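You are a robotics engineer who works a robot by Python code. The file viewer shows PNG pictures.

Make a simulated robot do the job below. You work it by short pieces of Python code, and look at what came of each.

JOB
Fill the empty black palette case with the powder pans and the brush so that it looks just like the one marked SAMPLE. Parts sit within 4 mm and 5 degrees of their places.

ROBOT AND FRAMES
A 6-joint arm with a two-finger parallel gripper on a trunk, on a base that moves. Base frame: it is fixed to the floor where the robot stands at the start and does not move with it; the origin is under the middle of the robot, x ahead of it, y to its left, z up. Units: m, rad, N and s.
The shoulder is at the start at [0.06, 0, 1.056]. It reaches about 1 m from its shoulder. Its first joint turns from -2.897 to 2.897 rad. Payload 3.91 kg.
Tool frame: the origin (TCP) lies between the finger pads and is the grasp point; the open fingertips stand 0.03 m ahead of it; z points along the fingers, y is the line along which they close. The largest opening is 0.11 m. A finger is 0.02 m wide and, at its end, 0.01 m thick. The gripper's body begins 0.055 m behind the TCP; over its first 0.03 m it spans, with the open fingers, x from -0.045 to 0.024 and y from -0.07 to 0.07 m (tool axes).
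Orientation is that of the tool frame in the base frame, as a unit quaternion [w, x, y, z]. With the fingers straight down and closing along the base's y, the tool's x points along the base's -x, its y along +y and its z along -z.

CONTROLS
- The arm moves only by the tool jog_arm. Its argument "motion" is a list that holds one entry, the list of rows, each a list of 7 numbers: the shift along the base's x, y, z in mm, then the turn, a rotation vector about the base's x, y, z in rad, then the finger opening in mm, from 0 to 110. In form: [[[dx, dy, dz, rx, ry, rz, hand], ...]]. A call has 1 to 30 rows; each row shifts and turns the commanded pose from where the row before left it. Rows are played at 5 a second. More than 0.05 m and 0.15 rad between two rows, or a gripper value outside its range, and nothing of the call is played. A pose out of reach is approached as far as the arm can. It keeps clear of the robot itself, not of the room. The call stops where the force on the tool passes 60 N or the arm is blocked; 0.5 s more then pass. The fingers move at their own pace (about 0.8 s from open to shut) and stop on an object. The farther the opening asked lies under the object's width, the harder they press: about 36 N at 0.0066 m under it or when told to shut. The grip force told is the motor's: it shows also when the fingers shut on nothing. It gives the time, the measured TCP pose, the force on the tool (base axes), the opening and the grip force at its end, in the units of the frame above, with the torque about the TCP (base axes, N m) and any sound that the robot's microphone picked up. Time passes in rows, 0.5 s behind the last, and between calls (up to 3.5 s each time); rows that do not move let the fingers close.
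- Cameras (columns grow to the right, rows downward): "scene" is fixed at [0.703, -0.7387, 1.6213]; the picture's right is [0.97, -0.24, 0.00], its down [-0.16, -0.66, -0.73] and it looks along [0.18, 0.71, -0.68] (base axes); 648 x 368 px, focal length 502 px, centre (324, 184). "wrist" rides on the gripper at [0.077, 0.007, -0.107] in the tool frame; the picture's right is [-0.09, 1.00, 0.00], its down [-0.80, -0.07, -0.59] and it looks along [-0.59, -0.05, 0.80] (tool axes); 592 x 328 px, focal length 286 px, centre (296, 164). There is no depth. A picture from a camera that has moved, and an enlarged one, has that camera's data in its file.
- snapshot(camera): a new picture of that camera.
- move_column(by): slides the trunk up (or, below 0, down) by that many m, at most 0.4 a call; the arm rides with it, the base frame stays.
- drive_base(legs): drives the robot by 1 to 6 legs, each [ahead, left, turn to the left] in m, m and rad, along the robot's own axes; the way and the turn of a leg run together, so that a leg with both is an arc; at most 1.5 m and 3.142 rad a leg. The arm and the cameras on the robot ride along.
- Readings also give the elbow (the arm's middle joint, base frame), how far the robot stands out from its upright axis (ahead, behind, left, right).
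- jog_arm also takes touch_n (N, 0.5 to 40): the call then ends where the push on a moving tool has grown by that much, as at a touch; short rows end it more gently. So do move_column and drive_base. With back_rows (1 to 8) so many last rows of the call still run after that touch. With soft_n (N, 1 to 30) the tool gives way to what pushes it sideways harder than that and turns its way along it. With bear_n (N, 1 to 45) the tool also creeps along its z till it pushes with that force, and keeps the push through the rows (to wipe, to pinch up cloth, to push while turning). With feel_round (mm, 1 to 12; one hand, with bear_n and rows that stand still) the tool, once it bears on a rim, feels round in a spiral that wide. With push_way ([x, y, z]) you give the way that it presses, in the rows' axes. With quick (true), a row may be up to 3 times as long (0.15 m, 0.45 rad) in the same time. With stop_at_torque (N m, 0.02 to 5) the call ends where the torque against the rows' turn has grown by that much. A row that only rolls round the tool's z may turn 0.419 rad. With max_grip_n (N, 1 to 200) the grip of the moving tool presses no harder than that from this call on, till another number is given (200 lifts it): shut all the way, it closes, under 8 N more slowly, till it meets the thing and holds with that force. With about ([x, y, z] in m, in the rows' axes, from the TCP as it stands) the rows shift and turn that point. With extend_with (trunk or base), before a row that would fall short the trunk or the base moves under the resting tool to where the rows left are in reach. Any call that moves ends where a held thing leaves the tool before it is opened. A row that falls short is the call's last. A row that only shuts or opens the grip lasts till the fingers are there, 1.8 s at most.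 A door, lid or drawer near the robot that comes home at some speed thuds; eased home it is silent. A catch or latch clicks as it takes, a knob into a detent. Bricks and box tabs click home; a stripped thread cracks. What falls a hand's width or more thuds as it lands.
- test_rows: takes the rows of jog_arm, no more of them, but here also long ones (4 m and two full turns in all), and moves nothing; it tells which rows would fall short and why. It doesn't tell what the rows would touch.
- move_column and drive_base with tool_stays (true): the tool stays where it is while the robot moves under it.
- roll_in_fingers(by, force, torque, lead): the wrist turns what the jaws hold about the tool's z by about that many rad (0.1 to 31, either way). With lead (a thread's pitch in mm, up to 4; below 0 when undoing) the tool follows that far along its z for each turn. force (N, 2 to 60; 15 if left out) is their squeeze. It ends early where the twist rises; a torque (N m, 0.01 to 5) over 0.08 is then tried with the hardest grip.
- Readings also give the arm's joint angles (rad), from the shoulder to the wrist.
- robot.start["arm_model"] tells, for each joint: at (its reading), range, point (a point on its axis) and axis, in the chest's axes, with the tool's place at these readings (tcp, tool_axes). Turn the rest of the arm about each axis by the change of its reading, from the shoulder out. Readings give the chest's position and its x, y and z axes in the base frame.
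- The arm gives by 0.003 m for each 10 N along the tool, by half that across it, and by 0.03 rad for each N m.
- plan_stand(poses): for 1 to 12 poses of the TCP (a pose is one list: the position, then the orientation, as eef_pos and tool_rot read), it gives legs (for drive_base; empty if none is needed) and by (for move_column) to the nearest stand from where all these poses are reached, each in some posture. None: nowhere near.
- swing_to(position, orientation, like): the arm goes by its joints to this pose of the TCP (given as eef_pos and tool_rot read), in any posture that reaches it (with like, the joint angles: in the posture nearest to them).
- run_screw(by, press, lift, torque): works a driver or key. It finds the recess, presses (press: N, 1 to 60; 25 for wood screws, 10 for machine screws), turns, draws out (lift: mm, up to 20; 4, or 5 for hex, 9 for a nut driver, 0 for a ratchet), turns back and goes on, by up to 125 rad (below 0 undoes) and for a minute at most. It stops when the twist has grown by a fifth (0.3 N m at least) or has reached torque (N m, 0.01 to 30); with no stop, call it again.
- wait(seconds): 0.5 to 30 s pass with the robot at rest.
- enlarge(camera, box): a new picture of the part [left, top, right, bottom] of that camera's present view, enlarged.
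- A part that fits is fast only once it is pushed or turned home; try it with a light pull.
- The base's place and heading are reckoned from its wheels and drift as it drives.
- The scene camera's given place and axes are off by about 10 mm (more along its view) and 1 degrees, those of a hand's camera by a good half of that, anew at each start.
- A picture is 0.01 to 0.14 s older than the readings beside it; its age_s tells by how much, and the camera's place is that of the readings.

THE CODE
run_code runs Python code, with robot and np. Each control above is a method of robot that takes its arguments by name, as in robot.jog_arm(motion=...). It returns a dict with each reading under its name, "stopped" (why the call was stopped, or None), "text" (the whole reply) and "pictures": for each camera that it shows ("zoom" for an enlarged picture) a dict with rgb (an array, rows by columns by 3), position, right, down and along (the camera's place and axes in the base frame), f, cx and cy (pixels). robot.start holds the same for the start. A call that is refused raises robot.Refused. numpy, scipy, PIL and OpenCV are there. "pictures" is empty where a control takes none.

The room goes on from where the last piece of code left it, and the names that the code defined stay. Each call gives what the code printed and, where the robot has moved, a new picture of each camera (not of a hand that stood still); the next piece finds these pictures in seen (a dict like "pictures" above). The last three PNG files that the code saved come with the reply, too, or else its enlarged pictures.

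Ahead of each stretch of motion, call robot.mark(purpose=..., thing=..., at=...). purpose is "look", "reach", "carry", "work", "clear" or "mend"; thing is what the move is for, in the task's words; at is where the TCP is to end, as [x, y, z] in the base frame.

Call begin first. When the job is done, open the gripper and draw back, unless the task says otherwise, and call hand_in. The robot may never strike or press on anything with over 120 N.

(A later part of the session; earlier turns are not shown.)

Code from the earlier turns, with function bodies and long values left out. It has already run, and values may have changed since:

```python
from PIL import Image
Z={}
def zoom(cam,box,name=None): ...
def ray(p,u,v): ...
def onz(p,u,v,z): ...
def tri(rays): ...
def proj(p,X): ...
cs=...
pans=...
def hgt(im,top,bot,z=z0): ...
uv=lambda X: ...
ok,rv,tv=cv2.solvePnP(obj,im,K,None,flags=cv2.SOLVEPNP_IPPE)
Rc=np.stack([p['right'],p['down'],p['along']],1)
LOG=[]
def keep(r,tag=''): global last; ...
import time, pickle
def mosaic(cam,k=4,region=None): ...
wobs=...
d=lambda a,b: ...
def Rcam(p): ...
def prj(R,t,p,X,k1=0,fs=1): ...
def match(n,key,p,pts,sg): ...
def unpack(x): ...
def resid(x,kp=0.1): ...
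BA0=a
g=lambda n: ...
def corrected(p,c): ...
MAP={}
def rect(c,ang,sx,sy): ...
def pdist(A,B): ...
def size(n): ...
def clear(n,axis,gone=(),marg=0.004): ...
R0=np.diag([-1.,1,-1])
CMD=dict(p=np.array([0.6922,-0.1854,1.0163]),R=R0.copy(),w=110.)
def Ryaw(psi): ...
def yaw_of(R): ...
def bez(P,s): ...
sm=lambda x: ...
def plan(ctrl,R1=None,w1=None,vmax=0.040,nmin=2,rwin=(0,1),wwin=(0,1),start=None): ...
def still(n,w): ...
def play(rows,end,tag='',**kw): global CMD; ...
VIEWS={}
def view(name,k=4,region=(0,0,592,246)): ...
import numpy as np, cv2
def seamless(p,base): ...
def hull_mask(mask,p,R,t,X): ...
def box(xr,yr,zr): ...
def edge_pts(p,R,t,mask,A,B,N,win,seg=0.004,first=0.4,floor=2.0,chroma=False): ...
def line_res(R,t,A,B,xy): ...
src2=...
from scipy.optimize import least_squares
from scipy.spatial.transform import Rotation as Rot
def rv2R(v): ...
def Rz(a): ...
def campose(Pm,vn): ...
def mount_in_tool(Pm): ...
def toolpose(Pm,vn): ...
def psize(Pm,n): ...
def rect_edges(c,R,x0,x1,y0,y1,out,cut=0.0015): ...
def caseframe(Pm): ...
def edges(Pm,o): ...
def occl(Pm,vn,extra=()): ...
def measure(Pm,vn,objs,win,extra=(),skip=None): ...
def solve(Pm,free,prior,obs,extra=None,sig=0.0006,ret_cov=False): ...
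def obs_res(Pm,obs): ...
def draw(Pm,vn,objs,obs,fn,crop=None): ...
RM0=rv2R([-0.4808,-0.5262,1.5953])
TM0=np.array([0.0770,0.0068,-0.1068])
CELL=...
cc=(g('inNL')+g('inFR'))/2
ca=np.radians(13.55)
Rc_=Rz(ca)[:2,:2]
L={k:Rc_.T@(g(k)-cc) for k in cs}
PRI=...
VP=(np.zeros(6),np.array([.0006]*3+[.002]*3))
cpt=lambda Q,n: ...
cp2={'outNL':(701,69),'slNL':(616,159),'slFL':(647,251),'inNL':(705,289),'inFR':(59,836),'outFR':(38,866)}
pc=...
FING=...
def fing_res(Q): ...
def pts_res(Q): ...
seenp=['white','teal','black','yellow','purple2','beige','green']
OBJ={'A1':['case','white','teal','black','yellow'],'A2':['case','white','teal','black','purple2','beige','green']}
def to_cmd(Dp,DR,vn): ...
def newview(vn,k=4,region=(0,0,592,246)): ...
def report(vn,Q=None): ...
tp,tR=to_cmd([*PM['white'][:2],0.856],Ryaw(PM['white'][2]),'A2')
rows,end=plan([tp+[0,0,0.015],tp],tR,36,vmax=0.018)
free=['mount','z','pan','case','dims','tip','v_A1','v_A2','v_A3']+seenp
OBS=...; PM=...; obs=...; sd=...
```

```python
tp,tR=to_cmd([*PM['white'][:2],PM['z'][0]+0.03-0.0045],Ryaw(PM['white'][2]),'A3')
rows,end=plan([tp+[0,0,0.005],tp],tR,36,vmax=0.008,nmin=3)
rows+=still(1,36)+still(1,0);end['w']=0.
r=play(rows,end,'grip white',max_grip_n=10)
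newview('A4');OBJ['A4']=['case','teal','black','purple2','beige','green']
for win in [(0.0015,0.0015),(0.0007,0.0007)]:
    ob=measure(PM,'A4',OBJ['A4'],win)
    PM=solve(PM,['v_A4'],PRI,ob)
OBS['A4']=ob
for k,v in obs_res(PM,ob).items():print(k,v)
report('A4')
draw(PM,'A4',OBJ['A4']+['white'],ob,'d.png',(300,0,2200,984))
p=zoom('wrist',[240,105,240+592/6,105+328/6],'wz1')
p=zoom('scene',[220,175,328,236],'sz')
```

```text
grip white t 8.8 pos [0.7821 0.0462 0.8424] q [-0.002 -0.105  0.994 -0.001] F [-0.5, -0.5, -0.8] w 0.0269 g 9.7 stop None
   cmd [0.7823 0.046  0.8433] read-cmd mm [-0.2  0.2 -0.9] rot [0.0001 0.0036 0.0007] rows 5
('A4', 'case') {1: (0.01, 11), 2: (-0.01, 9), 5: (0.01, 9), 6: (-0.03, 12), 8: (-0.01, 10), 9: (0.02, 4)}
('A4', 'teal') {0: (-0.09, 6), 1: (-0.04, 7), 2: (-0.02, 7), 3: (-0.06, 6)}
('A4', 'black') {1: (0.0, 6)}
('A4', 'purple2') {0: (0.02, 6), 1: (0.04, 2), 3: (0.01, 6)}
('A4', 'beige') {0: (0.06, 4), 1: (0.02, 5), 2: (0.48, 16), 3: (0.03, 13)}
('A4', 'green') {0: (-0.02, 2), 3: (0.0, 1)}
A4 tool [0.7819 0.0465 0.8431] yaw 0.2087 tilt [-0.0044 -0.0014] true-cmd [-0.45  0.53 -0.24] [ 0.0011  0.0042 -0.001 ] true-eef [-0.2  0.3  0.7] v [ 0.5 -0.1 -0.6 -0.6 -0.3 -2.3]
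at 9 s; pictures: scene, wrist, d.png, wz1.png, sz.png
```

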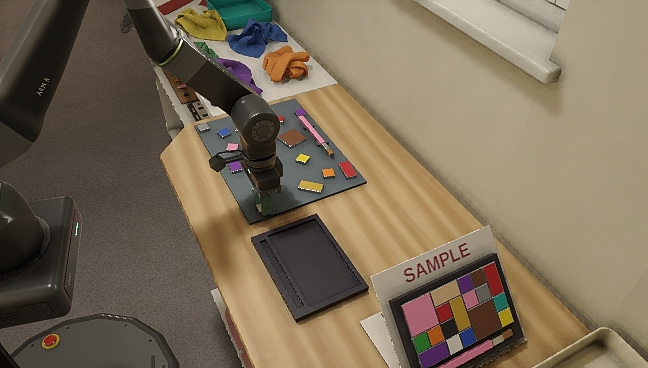

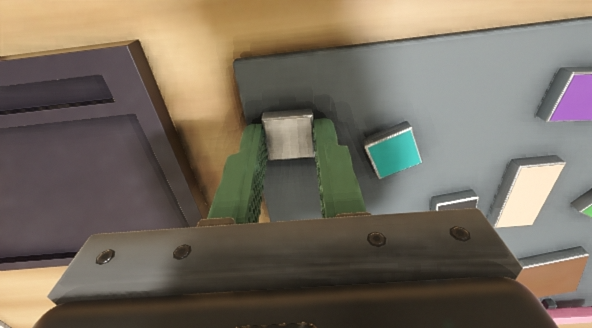

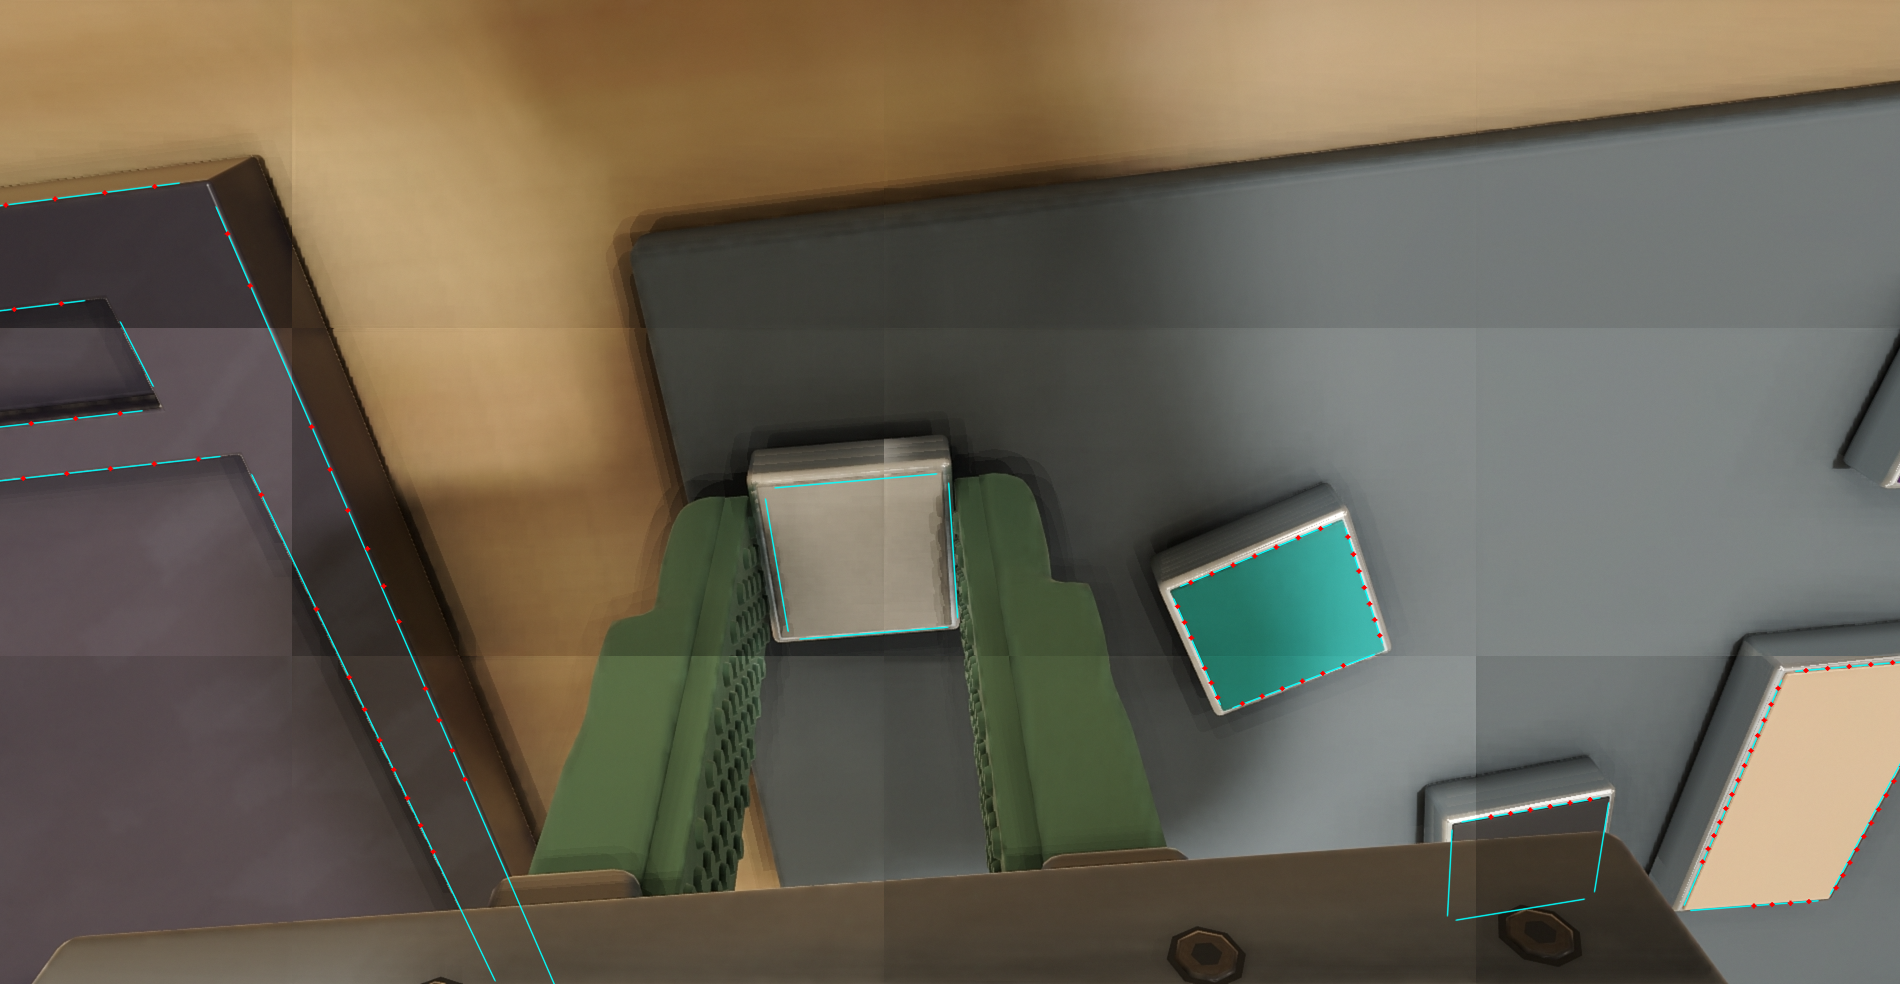

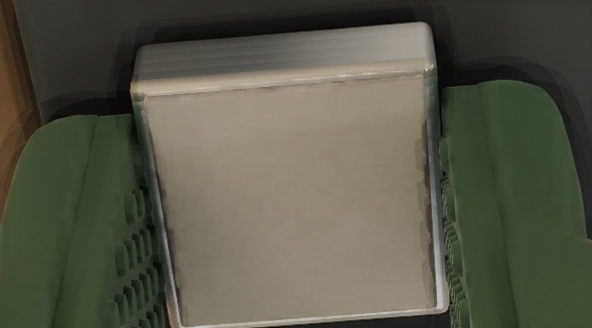

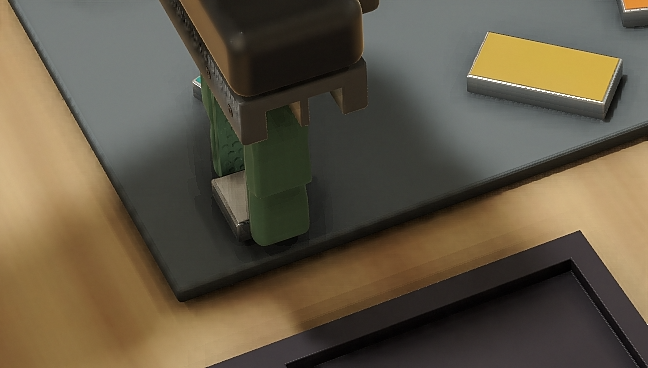

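```python
src3=r'''
def hand_pic(H):
    Rm,tm=mount_in_tool(PM);sx,sy=H['size']
    X=H['t']+box((-sx/2-.003,sx/2+.003),(-sy/2-.003,sy/2+.003),(-0.008,0))@H['R'].T
    q=prj(Rm,tm,dict(f=285.7,cx=296,cy=164),X);c=(q.min(0)+q.max(0))/2;e=q.max(0)-q.min(0)
    k=min(6,592/e[0],328/e[1]);w,h=592/k,328/k
    return robot.enlarge(camera='wrist',box=[float(v) for v in (c[0]-w/2,c[1]-h/2,c[0]+w/2,c[1]+h/2)])['pictures']['zoom']
def held_edges(H,d=(0,0,0,0,0,0)):
    R=H['R']@rv2R(d[3:]);t=H['t']+H['R']@np.array(d[:3]);sx,sy=np.array(H['size'])-INS
    return rect_edges(t,R,-sx/2,sx/2,-sy/2,sy/2,True),R,t
def inhand(H,fn=None,wins=(0.0014,0.0006),sg=(0.002,0.0005,0.00003,1e-4,1e-4,0.01),pic=None):
    """pose of the held pan's top in the tool frame (pan axes: x away from the camera, z up)"""
    p=pic or hand_pic(H);p['img']=p['rgb'];Rm,tm=mount_in_tool(PM);m=np.full(p['rgb'].shape[:2],255,np.uint8);d=np.zeros(6)
    neutral=H['n'] in('white','gray','black','beige')
    for w in wins:
        E=held_edges(H,d)[0];ob=[]
        for i,(A,B,N) in enumerate(E):
            xy,off=edge_pts(p,Rm,tm,m,A,B,N,(w,w),seg=0.002,first=0.4 if neutral else 0.6,floor=2.5 if neutral else 4,chroma=not neutral)
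            if len(xy):ob.append((i,xy))
        def f(d):
            E=held_edges(H,d)[0];r=[]
            for i,xy in ob:
                e=line_res(Rm,tm,E[i][0],E[i][1],xy)/0.0006;r.append(np.sign(e)*np.sqrt(np.log1p(e*e))/np.sqrt(max(len(e)/6,1))*(0.25 if neutral and i>1 else 1))
            return np.concatenate(r+[d/np.array(sg)])
        d=least_squares(f,d,x_scale=0.001).x
    E,R,t=held_edges(H,d);res={}
    im=p['rgb'].copy();px=lambda xy:np.round((xy*p['f']+[p['cx']-.5,p['cy']-.5])*16).astype(int)
    for i,xy in ob:
        A,B,N=E[i];dd=np.c_[xy,np.ones(len(xy))]@Rm.T;X=tm+dd*(((A-tm)@R[:,2])/(dd@R[:,2]))[:,None];res[i]=(round(float(np.median((X-A)@N))*1000,2),len(xy))
        for q in px(xy):cv2.circle(im,tuple(map(int,q)),24,(255,0,0),-1,cv2.LINE_AA,4)
    for A,B,N in E:
        Y=(np.array([A,B])-tm)@Rm;q=px(Y[:,:2]/Y[:,2:]);cv2.line(im,tuple(map(int,q[0])),tuple(map(int,q[1])),(0,255,255),1,cv2.LINE_AA,4)
    if fn:Image.fromarray(im).save(fn)
    G=dict(H,R=R,t=t,pic=p,ov=im)
    print('  in hand',H['n'],'t mm',(t*1000).round(2),'rot',Rot.from_matrix(R@R0.T).as_rotvec().round(4),'moved',(d*1000).round(2),res)
    return G
def grip_model(n,vn,size):
    Rt,tt=toolpose(PM,vn);psi=yaw_of(Rt)
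    t=Rt.T@(np.r_[PM[n][:2],PM['z'][0]]-tt);t[1]=YC
    return dict(n=n,size=size,t=t,R=Rt.T@Rz(psi))
'''
open('vis3.py','w').write(src3);exec(src3)
INS=0.0022;YC=0.0
H=grip_model('white','A4',(0.0272,0.0272));print(H)
H=inhand(H,'h.png')
def bottom_depth(p,R,t,A,B,rng=(0.003,0.016)):
    """profile down a vertical face whose top edge is A-B"""
    s=np.linspace(0.1,0.9,60);o=np.arange(0,rng[1],0.0001)
    X=A+(B-A)*s[:,None,None]+np.array([0,0,-1.])*o[None,:,None];Y=(X-t)@R
    q=(Y[...,:2]/Y[...,2:3]*p['f']+[p['cx']-.5,p['cy']-.5]).astype(np.float32)
    return o,cv2.remap(p['rgb'],q[...,0],q[...,1],cv2.INTER_LINEAR).astype(float).mean((0,2))
E=edges(PM,'case')
o,f=bottom_depth(VIEWS['A2'],*campose(PM,'A2'),E[0][0],E[0][0]+(E[0][1]-E[0][0])*0.5);print('far wall',[(round(a*1000,1),round(b)) for a,b in zip(o[::3],f[::3])][:34])
E=edges(PM,'purple2');A,B,N=E[3]
o,f=bottom_depth(VIEWS['A2'],*campose(PM,'A2'),A+N*0.0011,B+N*0.0011);print('pan side',[(round(a*1000,1),round(b)) for a,b in zip(o[::3],f[::3])][:40])
E=edges(PM,'case');A,B,N=E[6]
o,f=bottom_depth(VIEWS['A3'],*campose(PM,'A3'),A,A+(B-A)*0.4,(0,0.02));print('case side',[(round(a*1000,1),round(b)) for a,b in zip(o[::4],f[::4])])
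```

```text
{'n': 'white', 'size': (0.0272, 0.0272), 't': array([0.0002, 0.    , 0.0259]), 'R': array([[-1.    ,  0.    ,  0.0046],
       [ 0.    ,  1.    , -0.0005],
       [-0.0046, -0.0005, -1.    ]])}
  in hand white t mm [ 0.57  0.18 25.94] rot [-0.0005 -0.0046  0.0045] moved [-0.4   0.18  0.    0.   -0.   -4.5 ] {0: (0.02, 10), 1: (0.24, 9), 2: (0.07, 10), 3: (0.03, 10)}
far wall [(np.float64(0.0), 38), (np.float64(0.3), 25), (np.float64(0.6), 20), (np.float64(0.9), 20), (np.float64(1.2), 19), (np.float64(1.5), 17), (np.float64(1.8), 15), (np.float64(2.1), 14), (np.float64(2.4), 13), (np.float64(2.7), 13), (np.float64(3.0), 13), (np.float64(3.3), 13), (np.float64(3.6), 13), (np.float64(3.9), 13), (np.float64(4.2), 14), (np.float64(4.5), 14), (np.float64(4.8), 15), (np.float64(5.1), 15), (np.float64(5.4), 15), (np.float64(5.7), 18), (np.float64(6.0), 27), (np.float64(6.3), 34), (np.float64(6.6), 32), (np.float64(6.9), 30), (np.float64(7.2), 30), (np.float64(7.5), 31), (np.float64(7.8), 31), (np.float64(8.1), 32), (np.float64(8.4), 33), (np.float64(8.7), 34), (np.float64(9.0), 34), (np.float64(9.3), 35), (np.float64(9.6), 36), (np.float64(9.9), 37)]
pan side [(np.float64(0.0), 171), (np.float64(0.3), 123), (np.float64(0.6), 110), (np.float64(0.9), 103), (np.float64(1.2), 92), (np.float64(1.5), 91), (np.float64(1.8), 91), (np.float64(2.1), 91), (np.float64(2.4), 91), (np.float64(2.7), 91), (np.float64(3.0), 91), (np.float64(3.3), 90), (np.float64(3.6), 91), (np.float64(3.9), 90), (np.float64(4.2), 89), (np.float64(4.5), 87), (np.float64(4.8), 85), (np.float64(5.1), 83), (np.float64(5.4), 81), (np.float64(5.7), 79), (np.float64(6.0), 77), (np.float64(6.3), 74), (np.float64(6.6), 72), (np.float64(6.9), 70), (np.float64(7.2), 67), (np.float64(7.5), 64), (np.float64(7.8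), 60), (np.float64(8.1), 57), (np.float64(8.4), 50), (np.float64(8.7), 30), (np.float64(9.0), 18), (np.float64(9.3), 23), (np.float64(9.6), 30), (np.float64(9.9), 43), (np.float64(10.2), 63), (np.float64(10.5), 82), (np.float64(10.8), 89), (np.float64(11.1), 94), (np.float64(11.4), 97), (np.float64(11.7), 99)]
case side [(np.float64(0.0), 62), (np.float64(0.4), 73), (np.float64(0.8), 51), (np.float64(1.2), 40), (np.float64(1.6), 38), (np.float64(2.0), 40), (np.float64(2.4), 40), (np.float64(2.8), 40), (np.float64(3.2), 40), (np.float64(3.6), 40), (np.float64(4.0), 40), (np.float64(4.4), 41), (np.float64(4.8), 41), (np.float64(5.2), 41), (np.float64(5.6), 41), (np.float64(6.0), 41), (np.float64(6.4), 41), (np.float64(6.8), 42), (np.float64(7.2), 42), (np.float64(7.6), 42), (np.float64(8.0), 42), (np.float64(8.4), 42), (np.float64(8.8), 43), (np.float64(9.2), 43), (np.float64(9.6), 43), (np.float64(10.0), 44), (np.float64(10.4), 44), (np.float64(10.8), 43), (np.float64(11.2), 42), (np.float64(11.6), 42), (np.float64(12.0), 41), (np.float64(12.4), 40), (np.float64(12.8), 38), (np.float64(13.2), 40), (np.float64(13.6), 42), (np.float64(14.0), 26), (np.float64(14.4), 30), (np.float64(14.8), 48), (np.float64(15.2), 75), (np.float64(15.6), 89), (np.float64(16.0), 94), (np.float64(16.4), 98), (np.float64(16.8), 103), (np.float64(17.2), 107), (np.float64(17.6), 108), (np.float64(18.0), 109), (np.float64(18.4), 110), (np.float64(18.8), 111), (np.float64(19.2), 113), (np.float64(19.6), 114)]
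at 9 s; pictures: h.png
```

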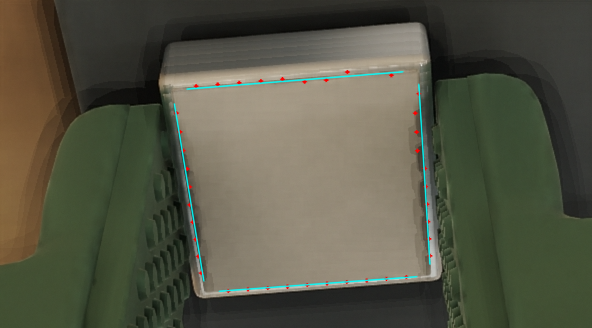

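```python
PH=0.0085
PM['z'][2]=PM['z'][1]-0.006+PH
def cell_uv(n):
    r,c,nr,nc=CELL[n];pu=PM['dims'][0]*2/4;pv=PM['dims'][1]*2/7
    return np.array([(2-r-nr/2)*pu,(3.5-c-nc/2)*pv])
def tool_for(H,uv_,ztop,turn=0.,dyaw=0.):
    c,R=caseframe(PM);P=c+R@np.r_[uv_,0];P[2]=ztop;Rp=R@Rz(turn+dyaw)
    Rt=Rp@H['R'].T;return P-Rt@H['t'],Rt
def pan_now(H,vn,turn=0.):
    Rt,tt=toolpose(PM,vn);c,R=caseframe(PM);P=tt+Rt@H['t'];Rp=(R@Rz(turn)).T@Rt@H['R'];q=R.T@(P-c)
    return np.array([q[0],q[1],P[2]]),Rot.from_matrix(Rp).as_rotvec()
Dp,DR=tool_for(H,cell_uv('white'),PM['z'][1]+0.003+PH)
robot.mark(purpose='carry',thing='white powder pan',at=[float(v) for v in Dp-[0,0,0.009]])
tp,tR=to_cmd(Dp,DR,'A4')
rows,end=plan([CMD['p']+[0,0,0.05],tp+[0,0,0.04],tp],tR,0,vmax=0.03,rwin=(0.15,0.85))
r=play(rows,end,'white over case')
newview('B1');H=inhand(H,'h.png')
def held_box(H): 
    sx,sy=H['size'];return H['t']+box((-sx/2-.001,sx/2+.001),(-sy/2-.001,sy/2+.001),(-PH-.001,0.001))@H['R'].T
for win in [(0.002,0.002),(0.0007,0.0007)]:
    ob=measure(PM,'B1',['case'],win,[held_box(H)])
    PM=solve(PM,['v_B1'],PRI,ob)
OBS['B1']=ob
for k,v in obs_res(PM,ob).items():print(k,v)
report('B1');print(pan_now(H,'B1'),cell_uv('white'))
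draw(PM,'B1',['case'],ob,'d.png',(100,0,2268,984))
```

```text
white over case t 11.2 pos [ 0.8065 -0.1042  0.8531] q [-0.001 -0.121  0.993 -0.003] F [0.7, -0.7, -0.4] w 0.0269 g 9.2 stop None
   cmd [ 0.8066 -0.1029  0.8532] read-cmd mm [-0.1 -1.3 -0.1] rot [-0.0037  0.0011  0.0044] rows 9
  in hand white t mm [ 0.6   0.26 25.94] rot [-0.0005 -0.0046  0.0039] moved [-0.03  0.08  0.   -0.   -0.    0.64] {0: (0.08, 11), 1: (0.2, 11), 2: (-0.0, 10), 3: (-0.06, 10)}
('B1', 'case') {1: (0.06, 24), 2: (0.15, 12), 3: (0.1, 12), 5: (0.02, 32), 6: (0.17, 14), 7: (0.13, 16), 8: (-0.0, 27), 9: (0.01, 23), 10: (0.01, 1), 11: (0.09, 1)}
B1 tool [ 0.8064 -0.1035  0.8532] yaw 0.2403 tilt [-0.001  -0.0051] true-cmd [-0.24 -0.66 -0.01] [-0.0026  0.0009  0.0022] true-eef [-0.1  0.7  0.1] v [ 0.3 -0.2 -0.3  0.4 -1.5 -0.8]
(array([-0.0421,  0.027 ,  0.8273]), array([-0.0043, -0.0024,  0.0039])) [-0.0421  0.0282]
at 11 s; pictures: scene, wrist, h.png
```

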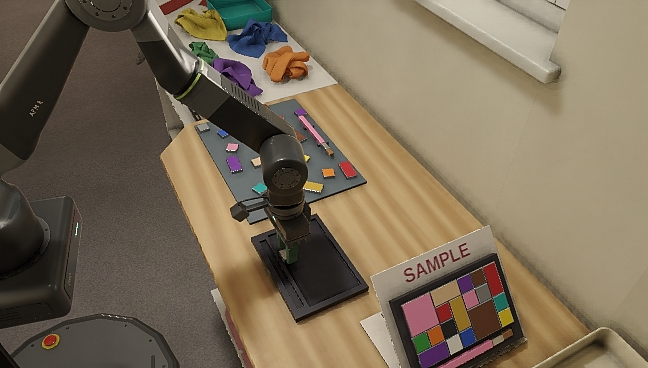

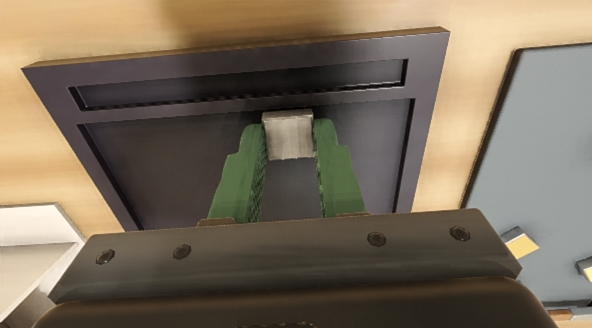

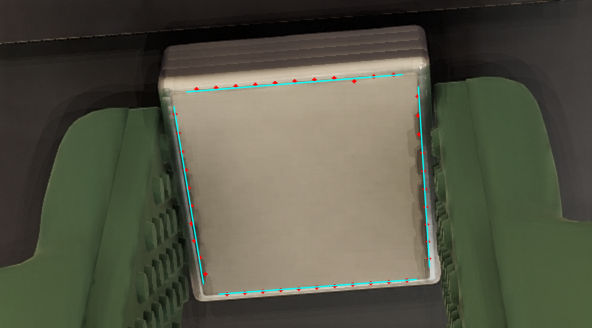

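```python
_campose,_occl=campose,occl
def campose(Pm,vn):
    p=VIEWS[vn]
    if p.get('scene'):
        m=Pm['scene'];return p['R0']@rv2R(m[3:]),p['position']+p['R0']@m[:3]
    return _campose(Pm,vn)
def occl(Pm,vn,extra=()):
    p=VIEWS[vn]
    if p.get('scene'):
        m=np.full(p['rgb'].shape[:2],255,np.uint8);m[:2]=0;m[-2:]=0;m[:,:2]=0;m[:,-2:]=0;return m
    return _occl(Pm,vn,extra)
SV=['c1','c2','m1','m2','m3','m4']
for k in SV: VIEWS[k]=dict(Z[k],scene=True,R0=Rcam(Z[k]))
PM['scene']=BA0['s'].copy();PRI['scene']=(np.zeros(6),np.array([.01,.01,.02,.02,.02,.02]))
def scene_pts(Q):
    r=[];R,t=campose(Q,'c1')
    for n,v in cs.items():r+=list((prj(R,t,Z[v[0]],cpt(Q,n))-v[1:])/1.5)
    for n,(im,qs) in pans.items():
        sx,sy=psize(Q,n);X=np.c_[rect(Q[n],Q[n][2],sx+.002,sy+.002),np.full(4,Q['z'][0])];pr=prj(R,t,Z[im],X);qs=np.array(qs,float);sh=pr.mean(0)-qs.mean(0)
        for q in qs:r+=list((pr[np.argmin(np.linalg.norm(pr-q-sh,axis=1))]-q)/2)
    return np.array(r)
rest=[n for n in MAP if n not in seenp]
for n in MAP:PRI[n]=(PM[n].copy(),np.array([.02,.02,.2]))
PM=solve(PM,['scene']+rest,PRI,[],scene_pts);print(PM['scene'],np.abs(scene_pts(PM)).max())
OBJ.update(c1=['case'],c2=['case'],m1=['white','teal','gold','black','orange'],m2=['gray','blue','pink4','pink1','green','beige','red1','purple2'],m3=['brown1','red1','purple1','brown4','green'],m4=['yellow','orange','red2','gold','black'],B1=['case'])
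EX={'B1':[held_box(H)]}
free=['mount','scene','z','pan','case','dims','tip']+['v_'+v for v in VIEWS if v not in SV]+list(MAP)
t0=time.time()
for win in [(0.0012,0.0012),(0.0007,0.0007)]:
    OBS={vn:measure(PM,vn,o,win,EX.get(vn,())) for vn,o in OBJ.items()};obs=sum(OBS.values(),[])
    PM,sd=solve(PM,free,PRI,obs,fing_res,ret_cov=True)
print(time.time()-t0)
for k in free:print(k,PM[k],sd[k])
for k,v in obs_res(PM,obs).items():
    if k[1]=='case' or k[0] in SV:print(k,v)
for vn in VIEWS:
    if vn not in SV:report(vn)
draw(PM,'B1',['case'],obs,'d.png',(60,60,1900,984))
```

```text
[-0.0022  0.005   0.001  -0.0014  0.0201 -0.0052] 1.752587159218706
59.18032240867615
mount [ 0.0028 -0.0018 -0.0085  0.01    0.0054  0.007 ] [0.0003 0.0003 0.0012 0.0012 0.0015 0.0017]
scene [-0.0002  0.0065  0.005   0.0001  0.0179 -0.004 ] [0.0023 0.0018 0.0025 0.0015 0.002  0.0019]
z [0.8178 0.8161 0.8135] [0.0012 0.0012 0.02  ]
pan [0.0285 0.0036] [0.0001 0.0001]
case [ 0.8527 -0.1198  0.2332] [0.0008 0.0004 0.0021]
dims [0.0562 0.0987 0.0655 0.0898 0.1096 0.0635 0.0781 0.0914] [0.0001 0.0002 0.0002 0.0002 0.0003 0.0002 0.0002 0.0002]
tip [0.0096 0.0011 0.03  ] [0.0002 0.0003 0.0003]
v_A1 [-0.0001  0.0003  0.0003  0.0014  0.0002  0.0006] [0.0005 0.0005 0.0004 0.001  0.0012 0.0009]
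v_A2 [-0.      0.0002 -0.0005 -0.0011  0.0015 -0.0006] [0.0003 0.0003 0.0003 0.001  0.0011 0.0009]
v_A3 [-0.0004 -0.0005  0.0007  0.0003  0.0002  0.0019] [0.0003 0.0003 0.0003 0.001  0.0011 0.0009]
v_A4 [ 0.0003  0.     -0.0002 -0.0008  0.0001 -0.0016] [0.0003 0.0003 0.0003 0.001  0.0011 0.0009]
v_B1 [ 0.0002 -0.0001 -0.0002  0.0006 -0.0015 -0.0001] [0.0004 0.0004 0.0003 0.0014 0.0013 0.001 ]
white [0.781  0.0476 0.2123] [0.0007 0.0004 0.0039]
teal [0.7841 0.109  0.5992] [0.0008 0.0005 0.0033]
gold [ 0.8991  0.088  -0.5284] [0.0009 0.0006 0.0136]
black [0.8275 0.167  0.3667] [0.0008 0.0006 0.0041]
yellow [ 0.9034  0.1902 -0.6878] [0.001  0.0007 0.0097]
orange [ 0.9514  0.1241 -0.0833] [0.001  0.0008 0.0232]
red2 [0.9994 0.1251 0.1061] [0.0011 0.0009 0.0153]
gray [0.6759 0.3775 0.2748] [0.0011 0.0012 0.0342]
blue [0.7268 0.3413 0.4516] [0.001  0.0011 0.0335]
pink4 [ 0.7928  0.3568 -0.4207] [0.0011 0.0011 0.02  ]
pink1 [ 0.7405  0.274  -0.39  ] [0.001  0.001  0.0424]
green [ 0.8069  0.2674 -0.3473] [0.0009 0.0008 0.0045]
beige [0.8075 0.2066 0.2298] [0.0009 0.0007 0.0032]
red1 [ 0.8754  0.3669 -0.2877] [0.0011 0.0012 0.0232]
brown1 [0.8457 0.4288 0.342 ] [0.0012 0.0013 0.0373]
purple1 [0.9414 0.3844 0.4   ] [0.0013 0.0013 0.0386]
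brown4 [0.8944 0.2793 0.4748] [0.0011 0.001  0.015 ]
purple2 [0.7365 0.2098 0.1398] [0.0008 0.0007 0.0026]
('A1', 'case') {0: (0.11, 21), 1: (0.05, 22), 3: (-0.14, 16), 4: (-0.02, 17), 5: (-0.26, 32), 6: (0.03, 6), 7: (0.04, 21), 8: (0.02, 20), 9: (-0.08, 24), 11: (0.37, 1)}
('A2', 'case') {0: (0.04, 25), 1: (-0.02, 15), 2: (-0.04, 9), 3: (-0.02, 2), 4: (0.02, 26), 5: (-0.0, 17), 6: (-0.08, 12), 7: (0.0, 1), 8: (-0.02, 17), 9: (0.01, 15), 10: (-0.21, 1)}
('A3', 'case') {0: (-0.11, 1), 1: (0.0, 13), 2: (-0.06, 8), 5: (0.01, 10), 6: (-0.03, 11), 8: (0.01, 11), 9: (0.0, 9)}
('A4', 'case') {1: (0.01, 11), 2: (-0.03, 9), 5: (0.01, 9), 6: (-0.08, 12), 8: (-0.0, 10), 9: (0.01, 4)}
('c1', 'case') {0: (-0.4, 22), 1: (-0.36, 15), 2: (0.53, 17), 4: (-0.01, 21), 5: (-0.55, 14), 6: (-0.2, 24), 8: (-0.29, 13), 9: (-0.36, 12), 10: (-0.34, 1)}
('c2', 'case') {0: (-0.3, 8), 1: (-0.45, 18), 3: (0.04, 17), 4: (-0.14, 9), 5: (-0.45, 18), 7: (-0.15, 24), 8: (-0.64, 17), 9: (-0.43, 19), 11: (0.15, 1)}
('m1', 'white') {0: (-0.31, 7), 1: (0.37, 7), 2: (0.26, 7), 3: (-0.27, 7)}
('m1', 'teal') {0: (-0.25, 7), 1: (0.03, 7), 2: (-0.01, 7), 3: (-0.03, 7)}
('m1', 'gold') {0: (-0.29, 7), 1: (-0.31, 7), 2: (0.39, 16), 3: (0.37, 16)}
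('m1', 'black') {0: (-0.06, 5), 1: (0.11, 7), 2: (0.04, 5), 3: (0.15, 7)}
('m1', 'orange') {1: (-0.08, 7), 2: (0.38, 7), 3: (0.41, 5)}
('m2', 'gray') {0: (0.26, 7), 1: (0.2, 7), 2: (0.03, 7), 3: (0.02, 7)}
('m2', 'blue') {0: (-0.07, 7), 1: (-0.07, 7), 2: (-0.01, 7), 3: (-0.04, 7)}
('m2', 'pink4') {0: (0.0, 16), 3: (-0.0, 16)}
('m2', 'pink1') {0: (0.01, 7), 3: (0.0, 7)}
('m2', 'green') {0: (0.06, 7), 1: (0.1, 7), 2: (0.5, 7), 3: (-0.11, 7)}
('m2', 'beige') {0: (0.16, 6), 3: (0.19, 3)}
('m2', 'red1') {0: (0.08, 7), 1: (0.1, 7), 2: (0.03, 7), 3: (0.03, 7)}
('m2', 'purple2') {0: (-0.01, 16), 1: (-0.04, 15), 2: (-0.27, 7), 3: (-0.2, 5)}
('m3', 'brown1') {0: (0.18, 7), 1: (0.18, 7), 2: (0.08, 7), 3: (0.09, 7)}
('m3', 'red1') {0: (0.1, 7), 1: (0.11, 7), 2: (0.03, 7), 3: (0.03, 7)}
('m3', 'purple1') {0: (0.31, 7), 1: (0.29, 7), 2: (0.25, 7), 3: (0.22, 7)}
('m3', 'brown4') {0: (-0.05, 16), 1: (-0.06, 16), 2: (-0.18, 16), 3: (-0.14, 16)}
('m3', 'green') {0: (0.04, 7), 1: (0.08, 7), 2: (0.5, 7), 3: (-0.11, 7)}
('m4', 'yellow') {0: (0.29, 7), 1: (-0.27, 7), 2: (0.3, 7), 3: (0.57, 7)}
('m4', 'orange') {0: (-0.12, 7), 1: (-0.09, 7), 2: (0.39, 7), 3: (0.4, 7)}
('m4', 'red2') {0: (0.0, 16), 1: (-0.01, 16), 2: (-0.05, 7), 3: (-0.05, 7)}
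('m4', 'gold') {0: (-0.29, 7), 1: (-0.32, 7), 2: (0.39, 16), 3: (0.37, 16)}
('m4', 'black') {0: (-0.08, 7), 1: (0.11, 7), 2: (0.04, 7), 3: (0.15, 7)}
('B1', 'case') {1: (0.04, 24), 2: (0.12, 12), 3: (0.03, 12), 5: (0.01, 32), 6: (0.08, 14), 7: (0.03, 16), 8: (0.0, 27), 9: (0.0, 23), 10: (-0.01, 1), 11: (0.04, 1)}
A1 tool [ 0.6918 -0.1848  1.0162] yaw 0.0014 tilt [-0.0027  0.0037] true-cmd [-0.39  0.56 -0.13] [0.0037 0.0027 0.0015] true-eef [0.2 0.4 0.4] v [-0.1  0.3  0.3  1.4  0.2  0.6]
A2 tool [0.7836 0.0443 0.902 ] yaw 0.2299 tilt [-0.0063 -0.0005] true-cmd [-1.67  0.45  0.03] [-0.0005  0.0063  0.0006] true-eef [0.5 0.6 0. ] v [-0.   0.2 -0.5 -1.1  1.5 -0.6]
A3 tool [0.7814 0.0488 0.8555] yaw 0.2147 tilt [0.0054 0.0029] true-cmd [-1.2   1.66 -0.37] [0.0025 0.0001 0.0026] true-eef [0.5 1.6 0.4] v [-0.4 -0.5  0.7  0.3  0.2  1.9]
A4 tool [0.7817 0.0466 0.8434] yaw 0.2094 tilt [-0.0048 -0.0016] true-cmd [-0.68  0.66  0.09] [ 0.0009  0.0046 -0.0004] true-eef [-0.4  0.4  1. ] v [ 0.3  0.  -0.2 -0.8  0.1 -1.6]
B1 tool [ 0.8063 -0.1033  0.8533] yaw 0.241 tilt [-0.001  -0.0049] true-cmd [-0.31 -0.45  0.07] [-0.0024  0.0009  0.0029] true-eef [-0.2  0.9  0.2] v [ 0.2 -0.1 -0.2  0.6 -1.5 -0.1]
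at 11 s; pictures: d.png
```

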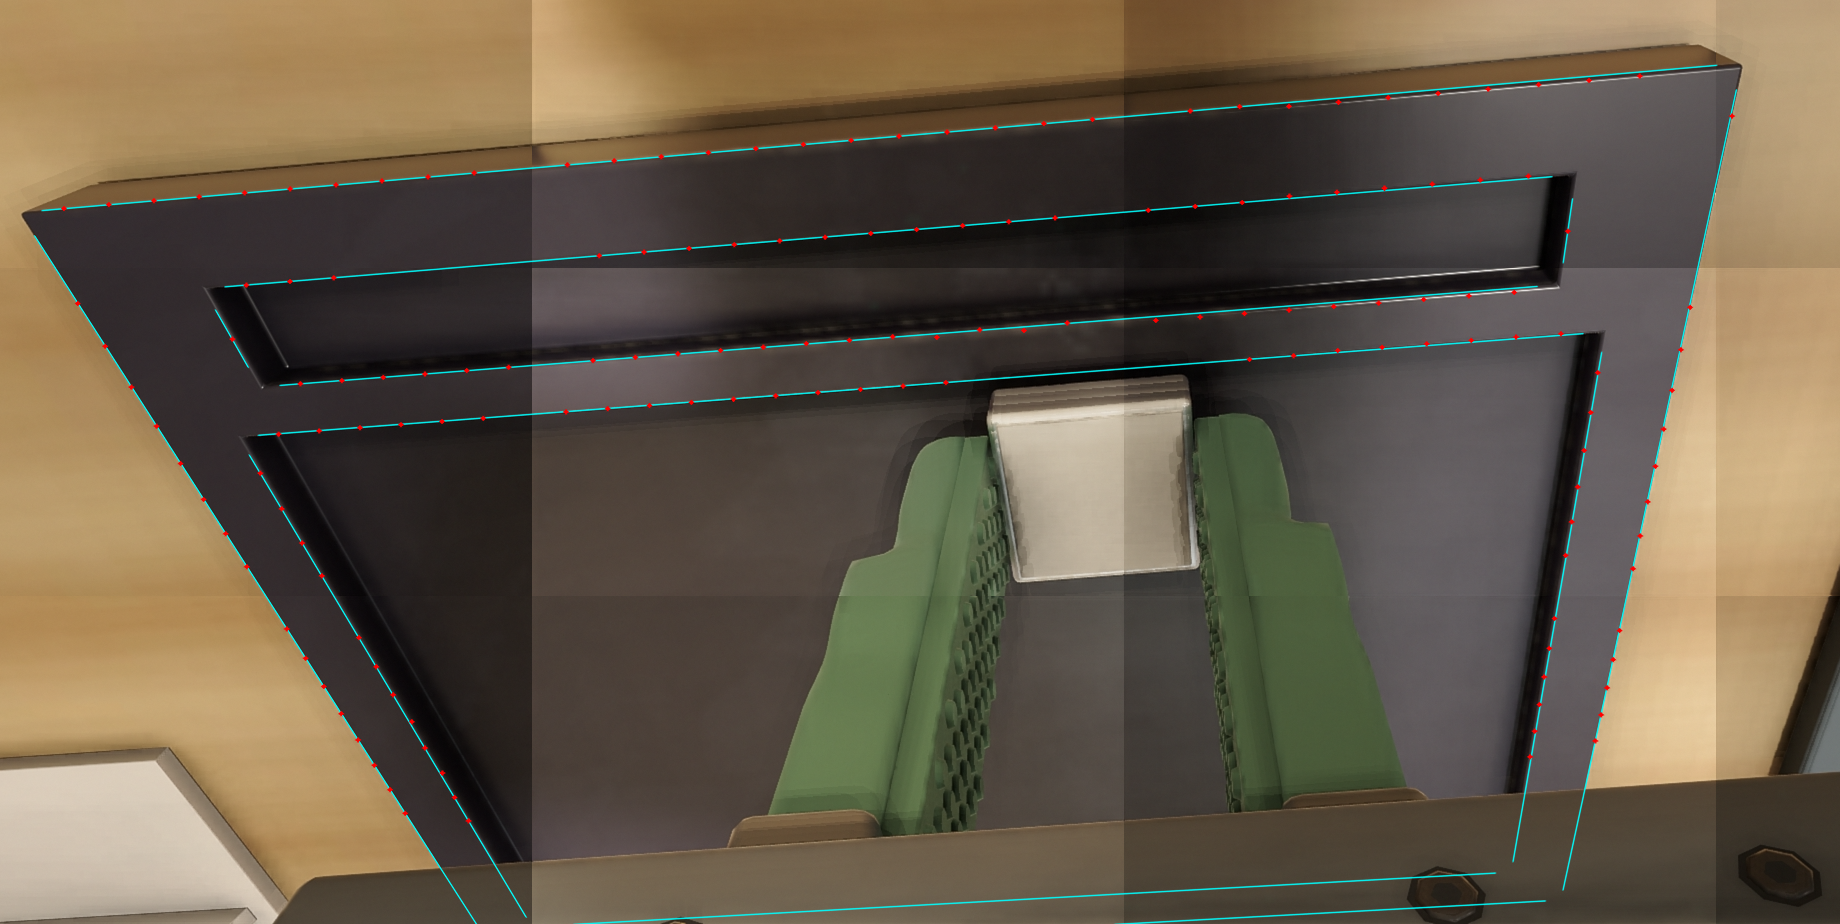

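```python
AM=robot.start['arm_model'];JI=[0,1,3,4,5,6]
CH=np.array([0.2225,-0.0013,1.0554]);CR=np.array([[1,0.0016,-0.0012],[-0.0016,1,0.0003],[0.0012,-0.0003,1]]).T
def fk(q):
    R=np.array(AM['tool_axes']).T;t=np.array(AM['tcp'])
    for i,j in reversed(list(enumerate(JI))):
        ax=np.array(AM['axis'][j]);ax=ax/np.linalg.norm(ax);Rj=rv2R(ax*(q[i]-AM['at'][j]));pj=np.array(AM['point'][j])
        R=Rj@R;t=pj+Rj@(t-pj)
    return CR@R,CH+CR@t
def ik(R,t,q0=(0,0.9,1.5,0,0.8,0)):
    def f(q):
        Rq,tq=fk(q);return np.r_[tq-t,0.2*Rot.from_matrix(Rq@R.T).as_rotvec()]
    return least_squares(f,np.array(q0,float),xtol=1e-12,ftol=1e-12).x
prev=None
for vn,lg in zip(['A1','A2','A3','A4','B1'],[None]+LOG):
    c=VIEWS[vn]['cmd'];qc=ik(c['R'],c['p']);qt=ik(*toolpose(PM,vn))
    print(vn,'dq cmd',None if prev is None else ((qc-prev)*1000).round(1),'err',((qt-qc)*1000).round(1),'read-cmd',None if lg is None else ((np.array(lg['r']['joint angles'])[JI]-qc)*1000).round(1),None if lg is None else (lg['r']['chest position'],lg['r']['trunk travel left (down, up)']));prev=qc
# the sample's spacing
p=Z['sample'];R_=Rc@cv2.Rodrigues(rv)[0]
Rs=np.stack([-R_[:,1],-R_[:,0],-R_[:,2]],1);ts=Rc@tv.ravel()*1.03+p['position']+R_@np.array([3.5*0.0283,2*0.0283,0])
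def s_edges(x,n,d=(0,0)):
    R=rv2R(x[3:6])@Rs;t=ts+x[:3];r,c,nr,nc=CELL[n]
    cen=t+R@np.array([(2-r-nr/2)*x[6]+d[0],(3.5-c-nc/2)*0.02833+d[1],0]);sx=nr*x[7]-x[8];sy=nc*x[7]-x[8]
    return rect_edges(cen,R,-sx/2,sx/2,-sy/2,sy/2,True)
xs=np.array([0,0,0,0,0,0,0.02833,0.02833,0.0034]);cam0=(Rcam(p),np.array(p['position']))
gobs=[((0,0),(190,211)),((7,0),(419,103)),((7,4),(470,253)),((2,0),(261,179)),((0,2),(219,292)),((4,4),(378,300)),((2,4),(313,335))]
xs[:6]=least_squares(lambda x:np.concatenate([prj(*cam0,p,ts+x[:3]+rv2R(x[3:])@Rs@np.array([(2-b)*0.0281,(3.5-a_)*0.0282,0]))-q for (a_,b),q in gobs]),np.zeros(6),x_scale=0.001).x
for w in (0.0018,0.001,0.0006):
    so=[]
    for k in ['s1','s2','s3']:
        q=Z[k];q['img']=q['rgb'];m=np.full((368,648),255,np.uint8);m[:2]=0;m[-2:]=0;m[:,:2]=0;m[:,-2:]=0
        for n in CELL:
            if n in('white','gray','black','beige'):continue
            for i,(A,B,N) in enumerate(s_edges(xs,n)):
                xy,_=edge_pts(q,*cam0,m,A,B,N,(w,w),seg=0.004,first=0.6,floor=4,chroma=True)
                if len(xy):so.append((n,i,xy))
    xs=least_squares(lambda x:np.concatenate([line_res(*cam0,*s_edges(x,n)[i][:2],xy)/0.0002 for n,i,xy in so]),xs,x_scale=0.001,loss='soft_l1').x
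print('sample: row pitch, size pitch, inset (col pitch set to 28.33)',xs[6:]*1000)
R=rv2R(xs[3:6])@Rs;t=ts+xs[:3]
def rectify(p,Rc_,tc_,R,t,ur,vr,res=0.0001):
    uu,vv=np.meshgrid(np.arange(ur[1],ur[0],-res),np.arange(vr[1],vr[0],-res),indexing='ij')
    X=t+uu[...,None]*R[:,0]+vv[...,None]*R[:,1];q=(prj(Rc_,tc_,p,X)-0.5).astype(np.float32)
    return cv2.remap(p['rgb'],q[...,0],q[...,1],cv2.INTER_CUBIC)
ims=[rectify(Z[k],*cam0,R,t,(-0.095,0.07),(-0.115,0.115),0.00015) for k in ['s3','s1','s2']]
im=ims[0]
for b in ims[1:]:
    mk=cv2.erode((b.sum(2)>0).astype(np.uint8),np.ones((9,9)))>0;im[mk]=b[mk]
Image.fromarray(im).save('srect.png')
```

```text
A1 dq cmd None err [ 0.3  0.5 -1.1  3.3  4.1 -3.5] read-cmd None None
A2 dq cmd [-495.   289.4  -92.5   -0.1 -197.   265.7] err [-1.2 -0.6  0.9  1.1  6.  -0.2] read-cmd [-0.3 -3.1  7.7 -0.1 -0.8  0.1] ([0.223, -0.0011, 1.0555], [-0.471, 0.069])
A3 dq cmd [  -8.    83.8   20.2   -1.4 -109.4   26.2] err [-2.8 -0.7  2.9  3.8 -2.6 -2.7] read-cmd [-3.3 -3.9 10.5  1.2 -8.3 -4.1] ([0.223, -0.0011, 1.0555], [-0.471, 0.069])
A4 dq cmd [  1.6  26.4  -2.5  -2.4 -17.7   2.7] err [-0.8  0.1 -1.5  3.1  5.6 -1.2] read-cmd [-0.9 -2.3  6.   0.6  1.4  0.2] ([0.2231, -0.0011, 1.0555], [-0.471, 0.069])
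B1 dq cmd [ 292.9   22.6 -106.4    0.3   83.1 -321.8] err [-0.1 -0.2  1.  -3.6 -0.1 -0.3] read-cmd [-0.9 -3.8  7.4 -5.7 -3.8  1. ] ([0.2235, -0.0026, 1.0556], [-0.471, 0.069])
sample: row pitch, size pitch, inset (col pitch set to 28.33) [28.2876 28.3325  3.1276]
at 11 s; pictures: srect.png
```

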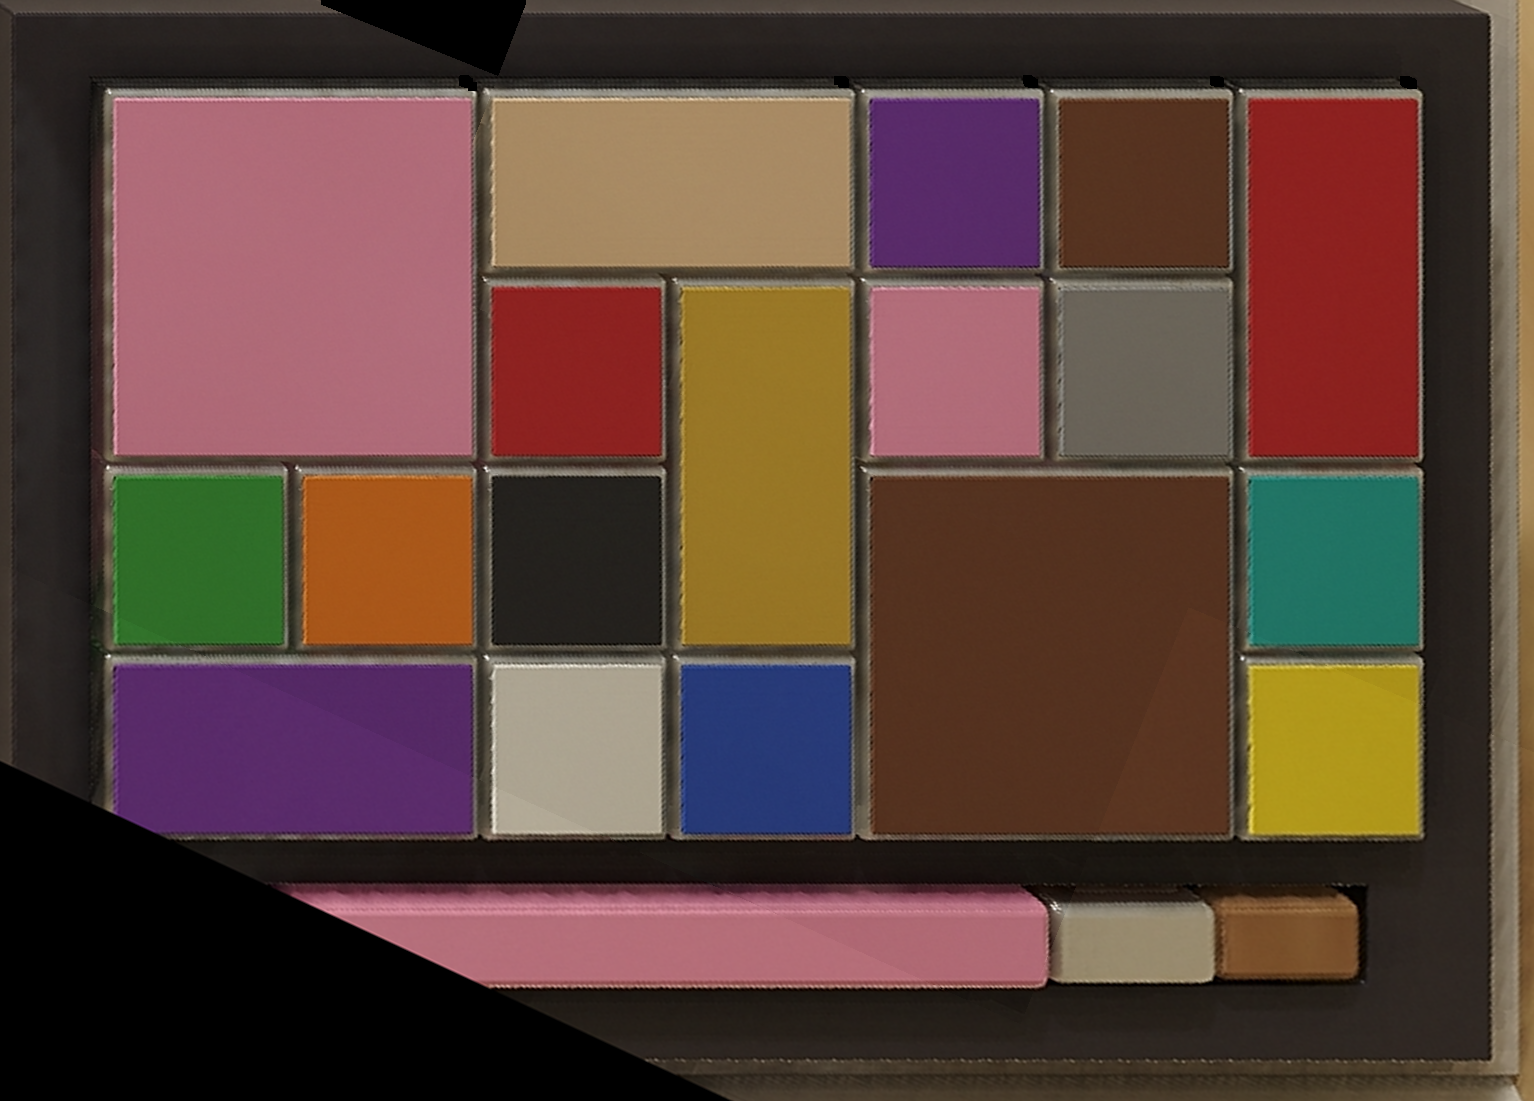

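```python
PM['pan']=np.array([0.028,0.0031]);INS=0.0021
PM['z'][2]=PM['z'][1]-0.006+PH
H['size']=(0.027,0.027)
def cell_uv(n):
    r,c,nr,nc=CELL[n];return np.array([(2-r-nr/2)*0.02815,(3.5-c-nc/2)*0.02825])
for vn in ['A4','B1']:
    PM=solve(PM,['v_'+vn],PRI,OBS[vn])
H=inhand(H)
print(pan_now(H,'B1'))
def fine(H,vn,uv_,ztop,turn=0.,yaw_tol=0.004):
    """command that brings the held pan to uv_, ztop; turns only about the upright"""
    P,rv_=pan_now(H,vn,turn);c,R=caseframe(PM);d=R@np.r_[uv_-P[:2],0];d[2]=ztop-P[2]
    dy=-rv_[2] if abs(rv_[2])>yaw_tol else 0.
    return CMD['p']+d,Rz(dy)@CMD['R']
def locate(vn,objs,extra=(),skip=None,wins=((0.002,0.002),(0.0007,0.0007)),verbose=False):
    global PM
    for win in wins:
        ob=measure(PM,vn,objs,win,extra,skip)
        PM=solve(PM,['v_'+vn],PRI,ob)
    OBS[vn]=ob
    if verbose:
        for k,v in obs_res(PM,ob).items():print(k,v)
    report(vn);return ob
tp,tR=fine(H,'B1',cell_uv('white')+[0.0005,0],PM['z'][2]+0.001)
rows,end=plan([tp+[0,0,0.006],tp],tR,0,vmax=0.003,nmin=3)
print(np.array(rows))
r=play(rows,end,'white down',touch_n=3)
newview('B2');H=inhand(H,'h.png');ob=locate('B2',['case'],[held_box(H)],verbose=True)
print(pan_now(H,'B2'),cell_uv('white'),PM['z'])
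```

```text
in hand white t mm [ 0.83  0.28 25.94] rot [-0.0005 -0.0046  0.0079] moved [-0.23  0.02  0.    0.   -0.   -4.08] {0: (0.39, 10), 1: (0.05, 10), 2: (0.05, 10), 3: (0.01, 10)}
(array([-0.0422,  0.0269,  0.8274]), array([-0.0041, -0.0025, -0.0001]))
[[ 0.0649  0.6062 -1.0918  0.      0.      0.      0.    ]
 [ 0.0664  0.6202 -2.6833  0.      0.      0.      0.    ]
 [ 0.0212  0.1984 -2.7533  0.      0.      0.      0.    ]
 [ 0.0018  0.0171 -1.2551  0.      0.      0.      0.    ]]
white down t 12.5 pos [ 0.8062 -0.1024  0.8478] q [-0.001 -0.121  0.993 -0.003] F [0.7, -0.2, 0.2] w 0.0269 g 10.1 stop stopped in row 4: the force on the tool changed by as much as was asked; the commanded pose now lies on the row's line, as far along as the tool got
   cmd [ 0.8068 -0.1014  0.8455] read-cmd mm [-0.6 -1.   2.3] rot [-0.0037  0.0011  0.0044] rows 4
  in hand white t mm [ 0.76  0.18 25.94] rot [-0.0005 -0.0046  0.0114] moved [ 0.07 -0.09  0.    0.   -0.   -3.43] {0: (0.34, 10), 1: (0.05, 10), 2: (-0.31, 10), 3: (-0.01, 10)}
('B2', 'case') {1: (0.04, 24), 2: (0.09, 11), 3: (0.46, 11), 5: (0.01, 33), 6: (0.08, 13), 7: (0.05, 16), 8: (-0.02, 27), 9: (-0.0, 24), 11: (0.05, 1)}
B2 tool [ 0.8059 -0.1012  0.8494] yaw 0.2408 tilt [-0.0002 -0.0053] true-cmd [-0.9   0.23  3.97] [-0.0028  0.      0.0027] true-eef [-0.3  1.2  1.6] v [ 0.5 -0.3 -0.9  0.4  0.  -1. ]
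(array([-0.042 ,  0.0289,  0.8235]), array([-0.0046, -0.0032, -0.0038])) [-0.0422  0.0283] [0.8178 0.8161 0.8186]
at 12 s; pictures: scene, wrist, h.png
```

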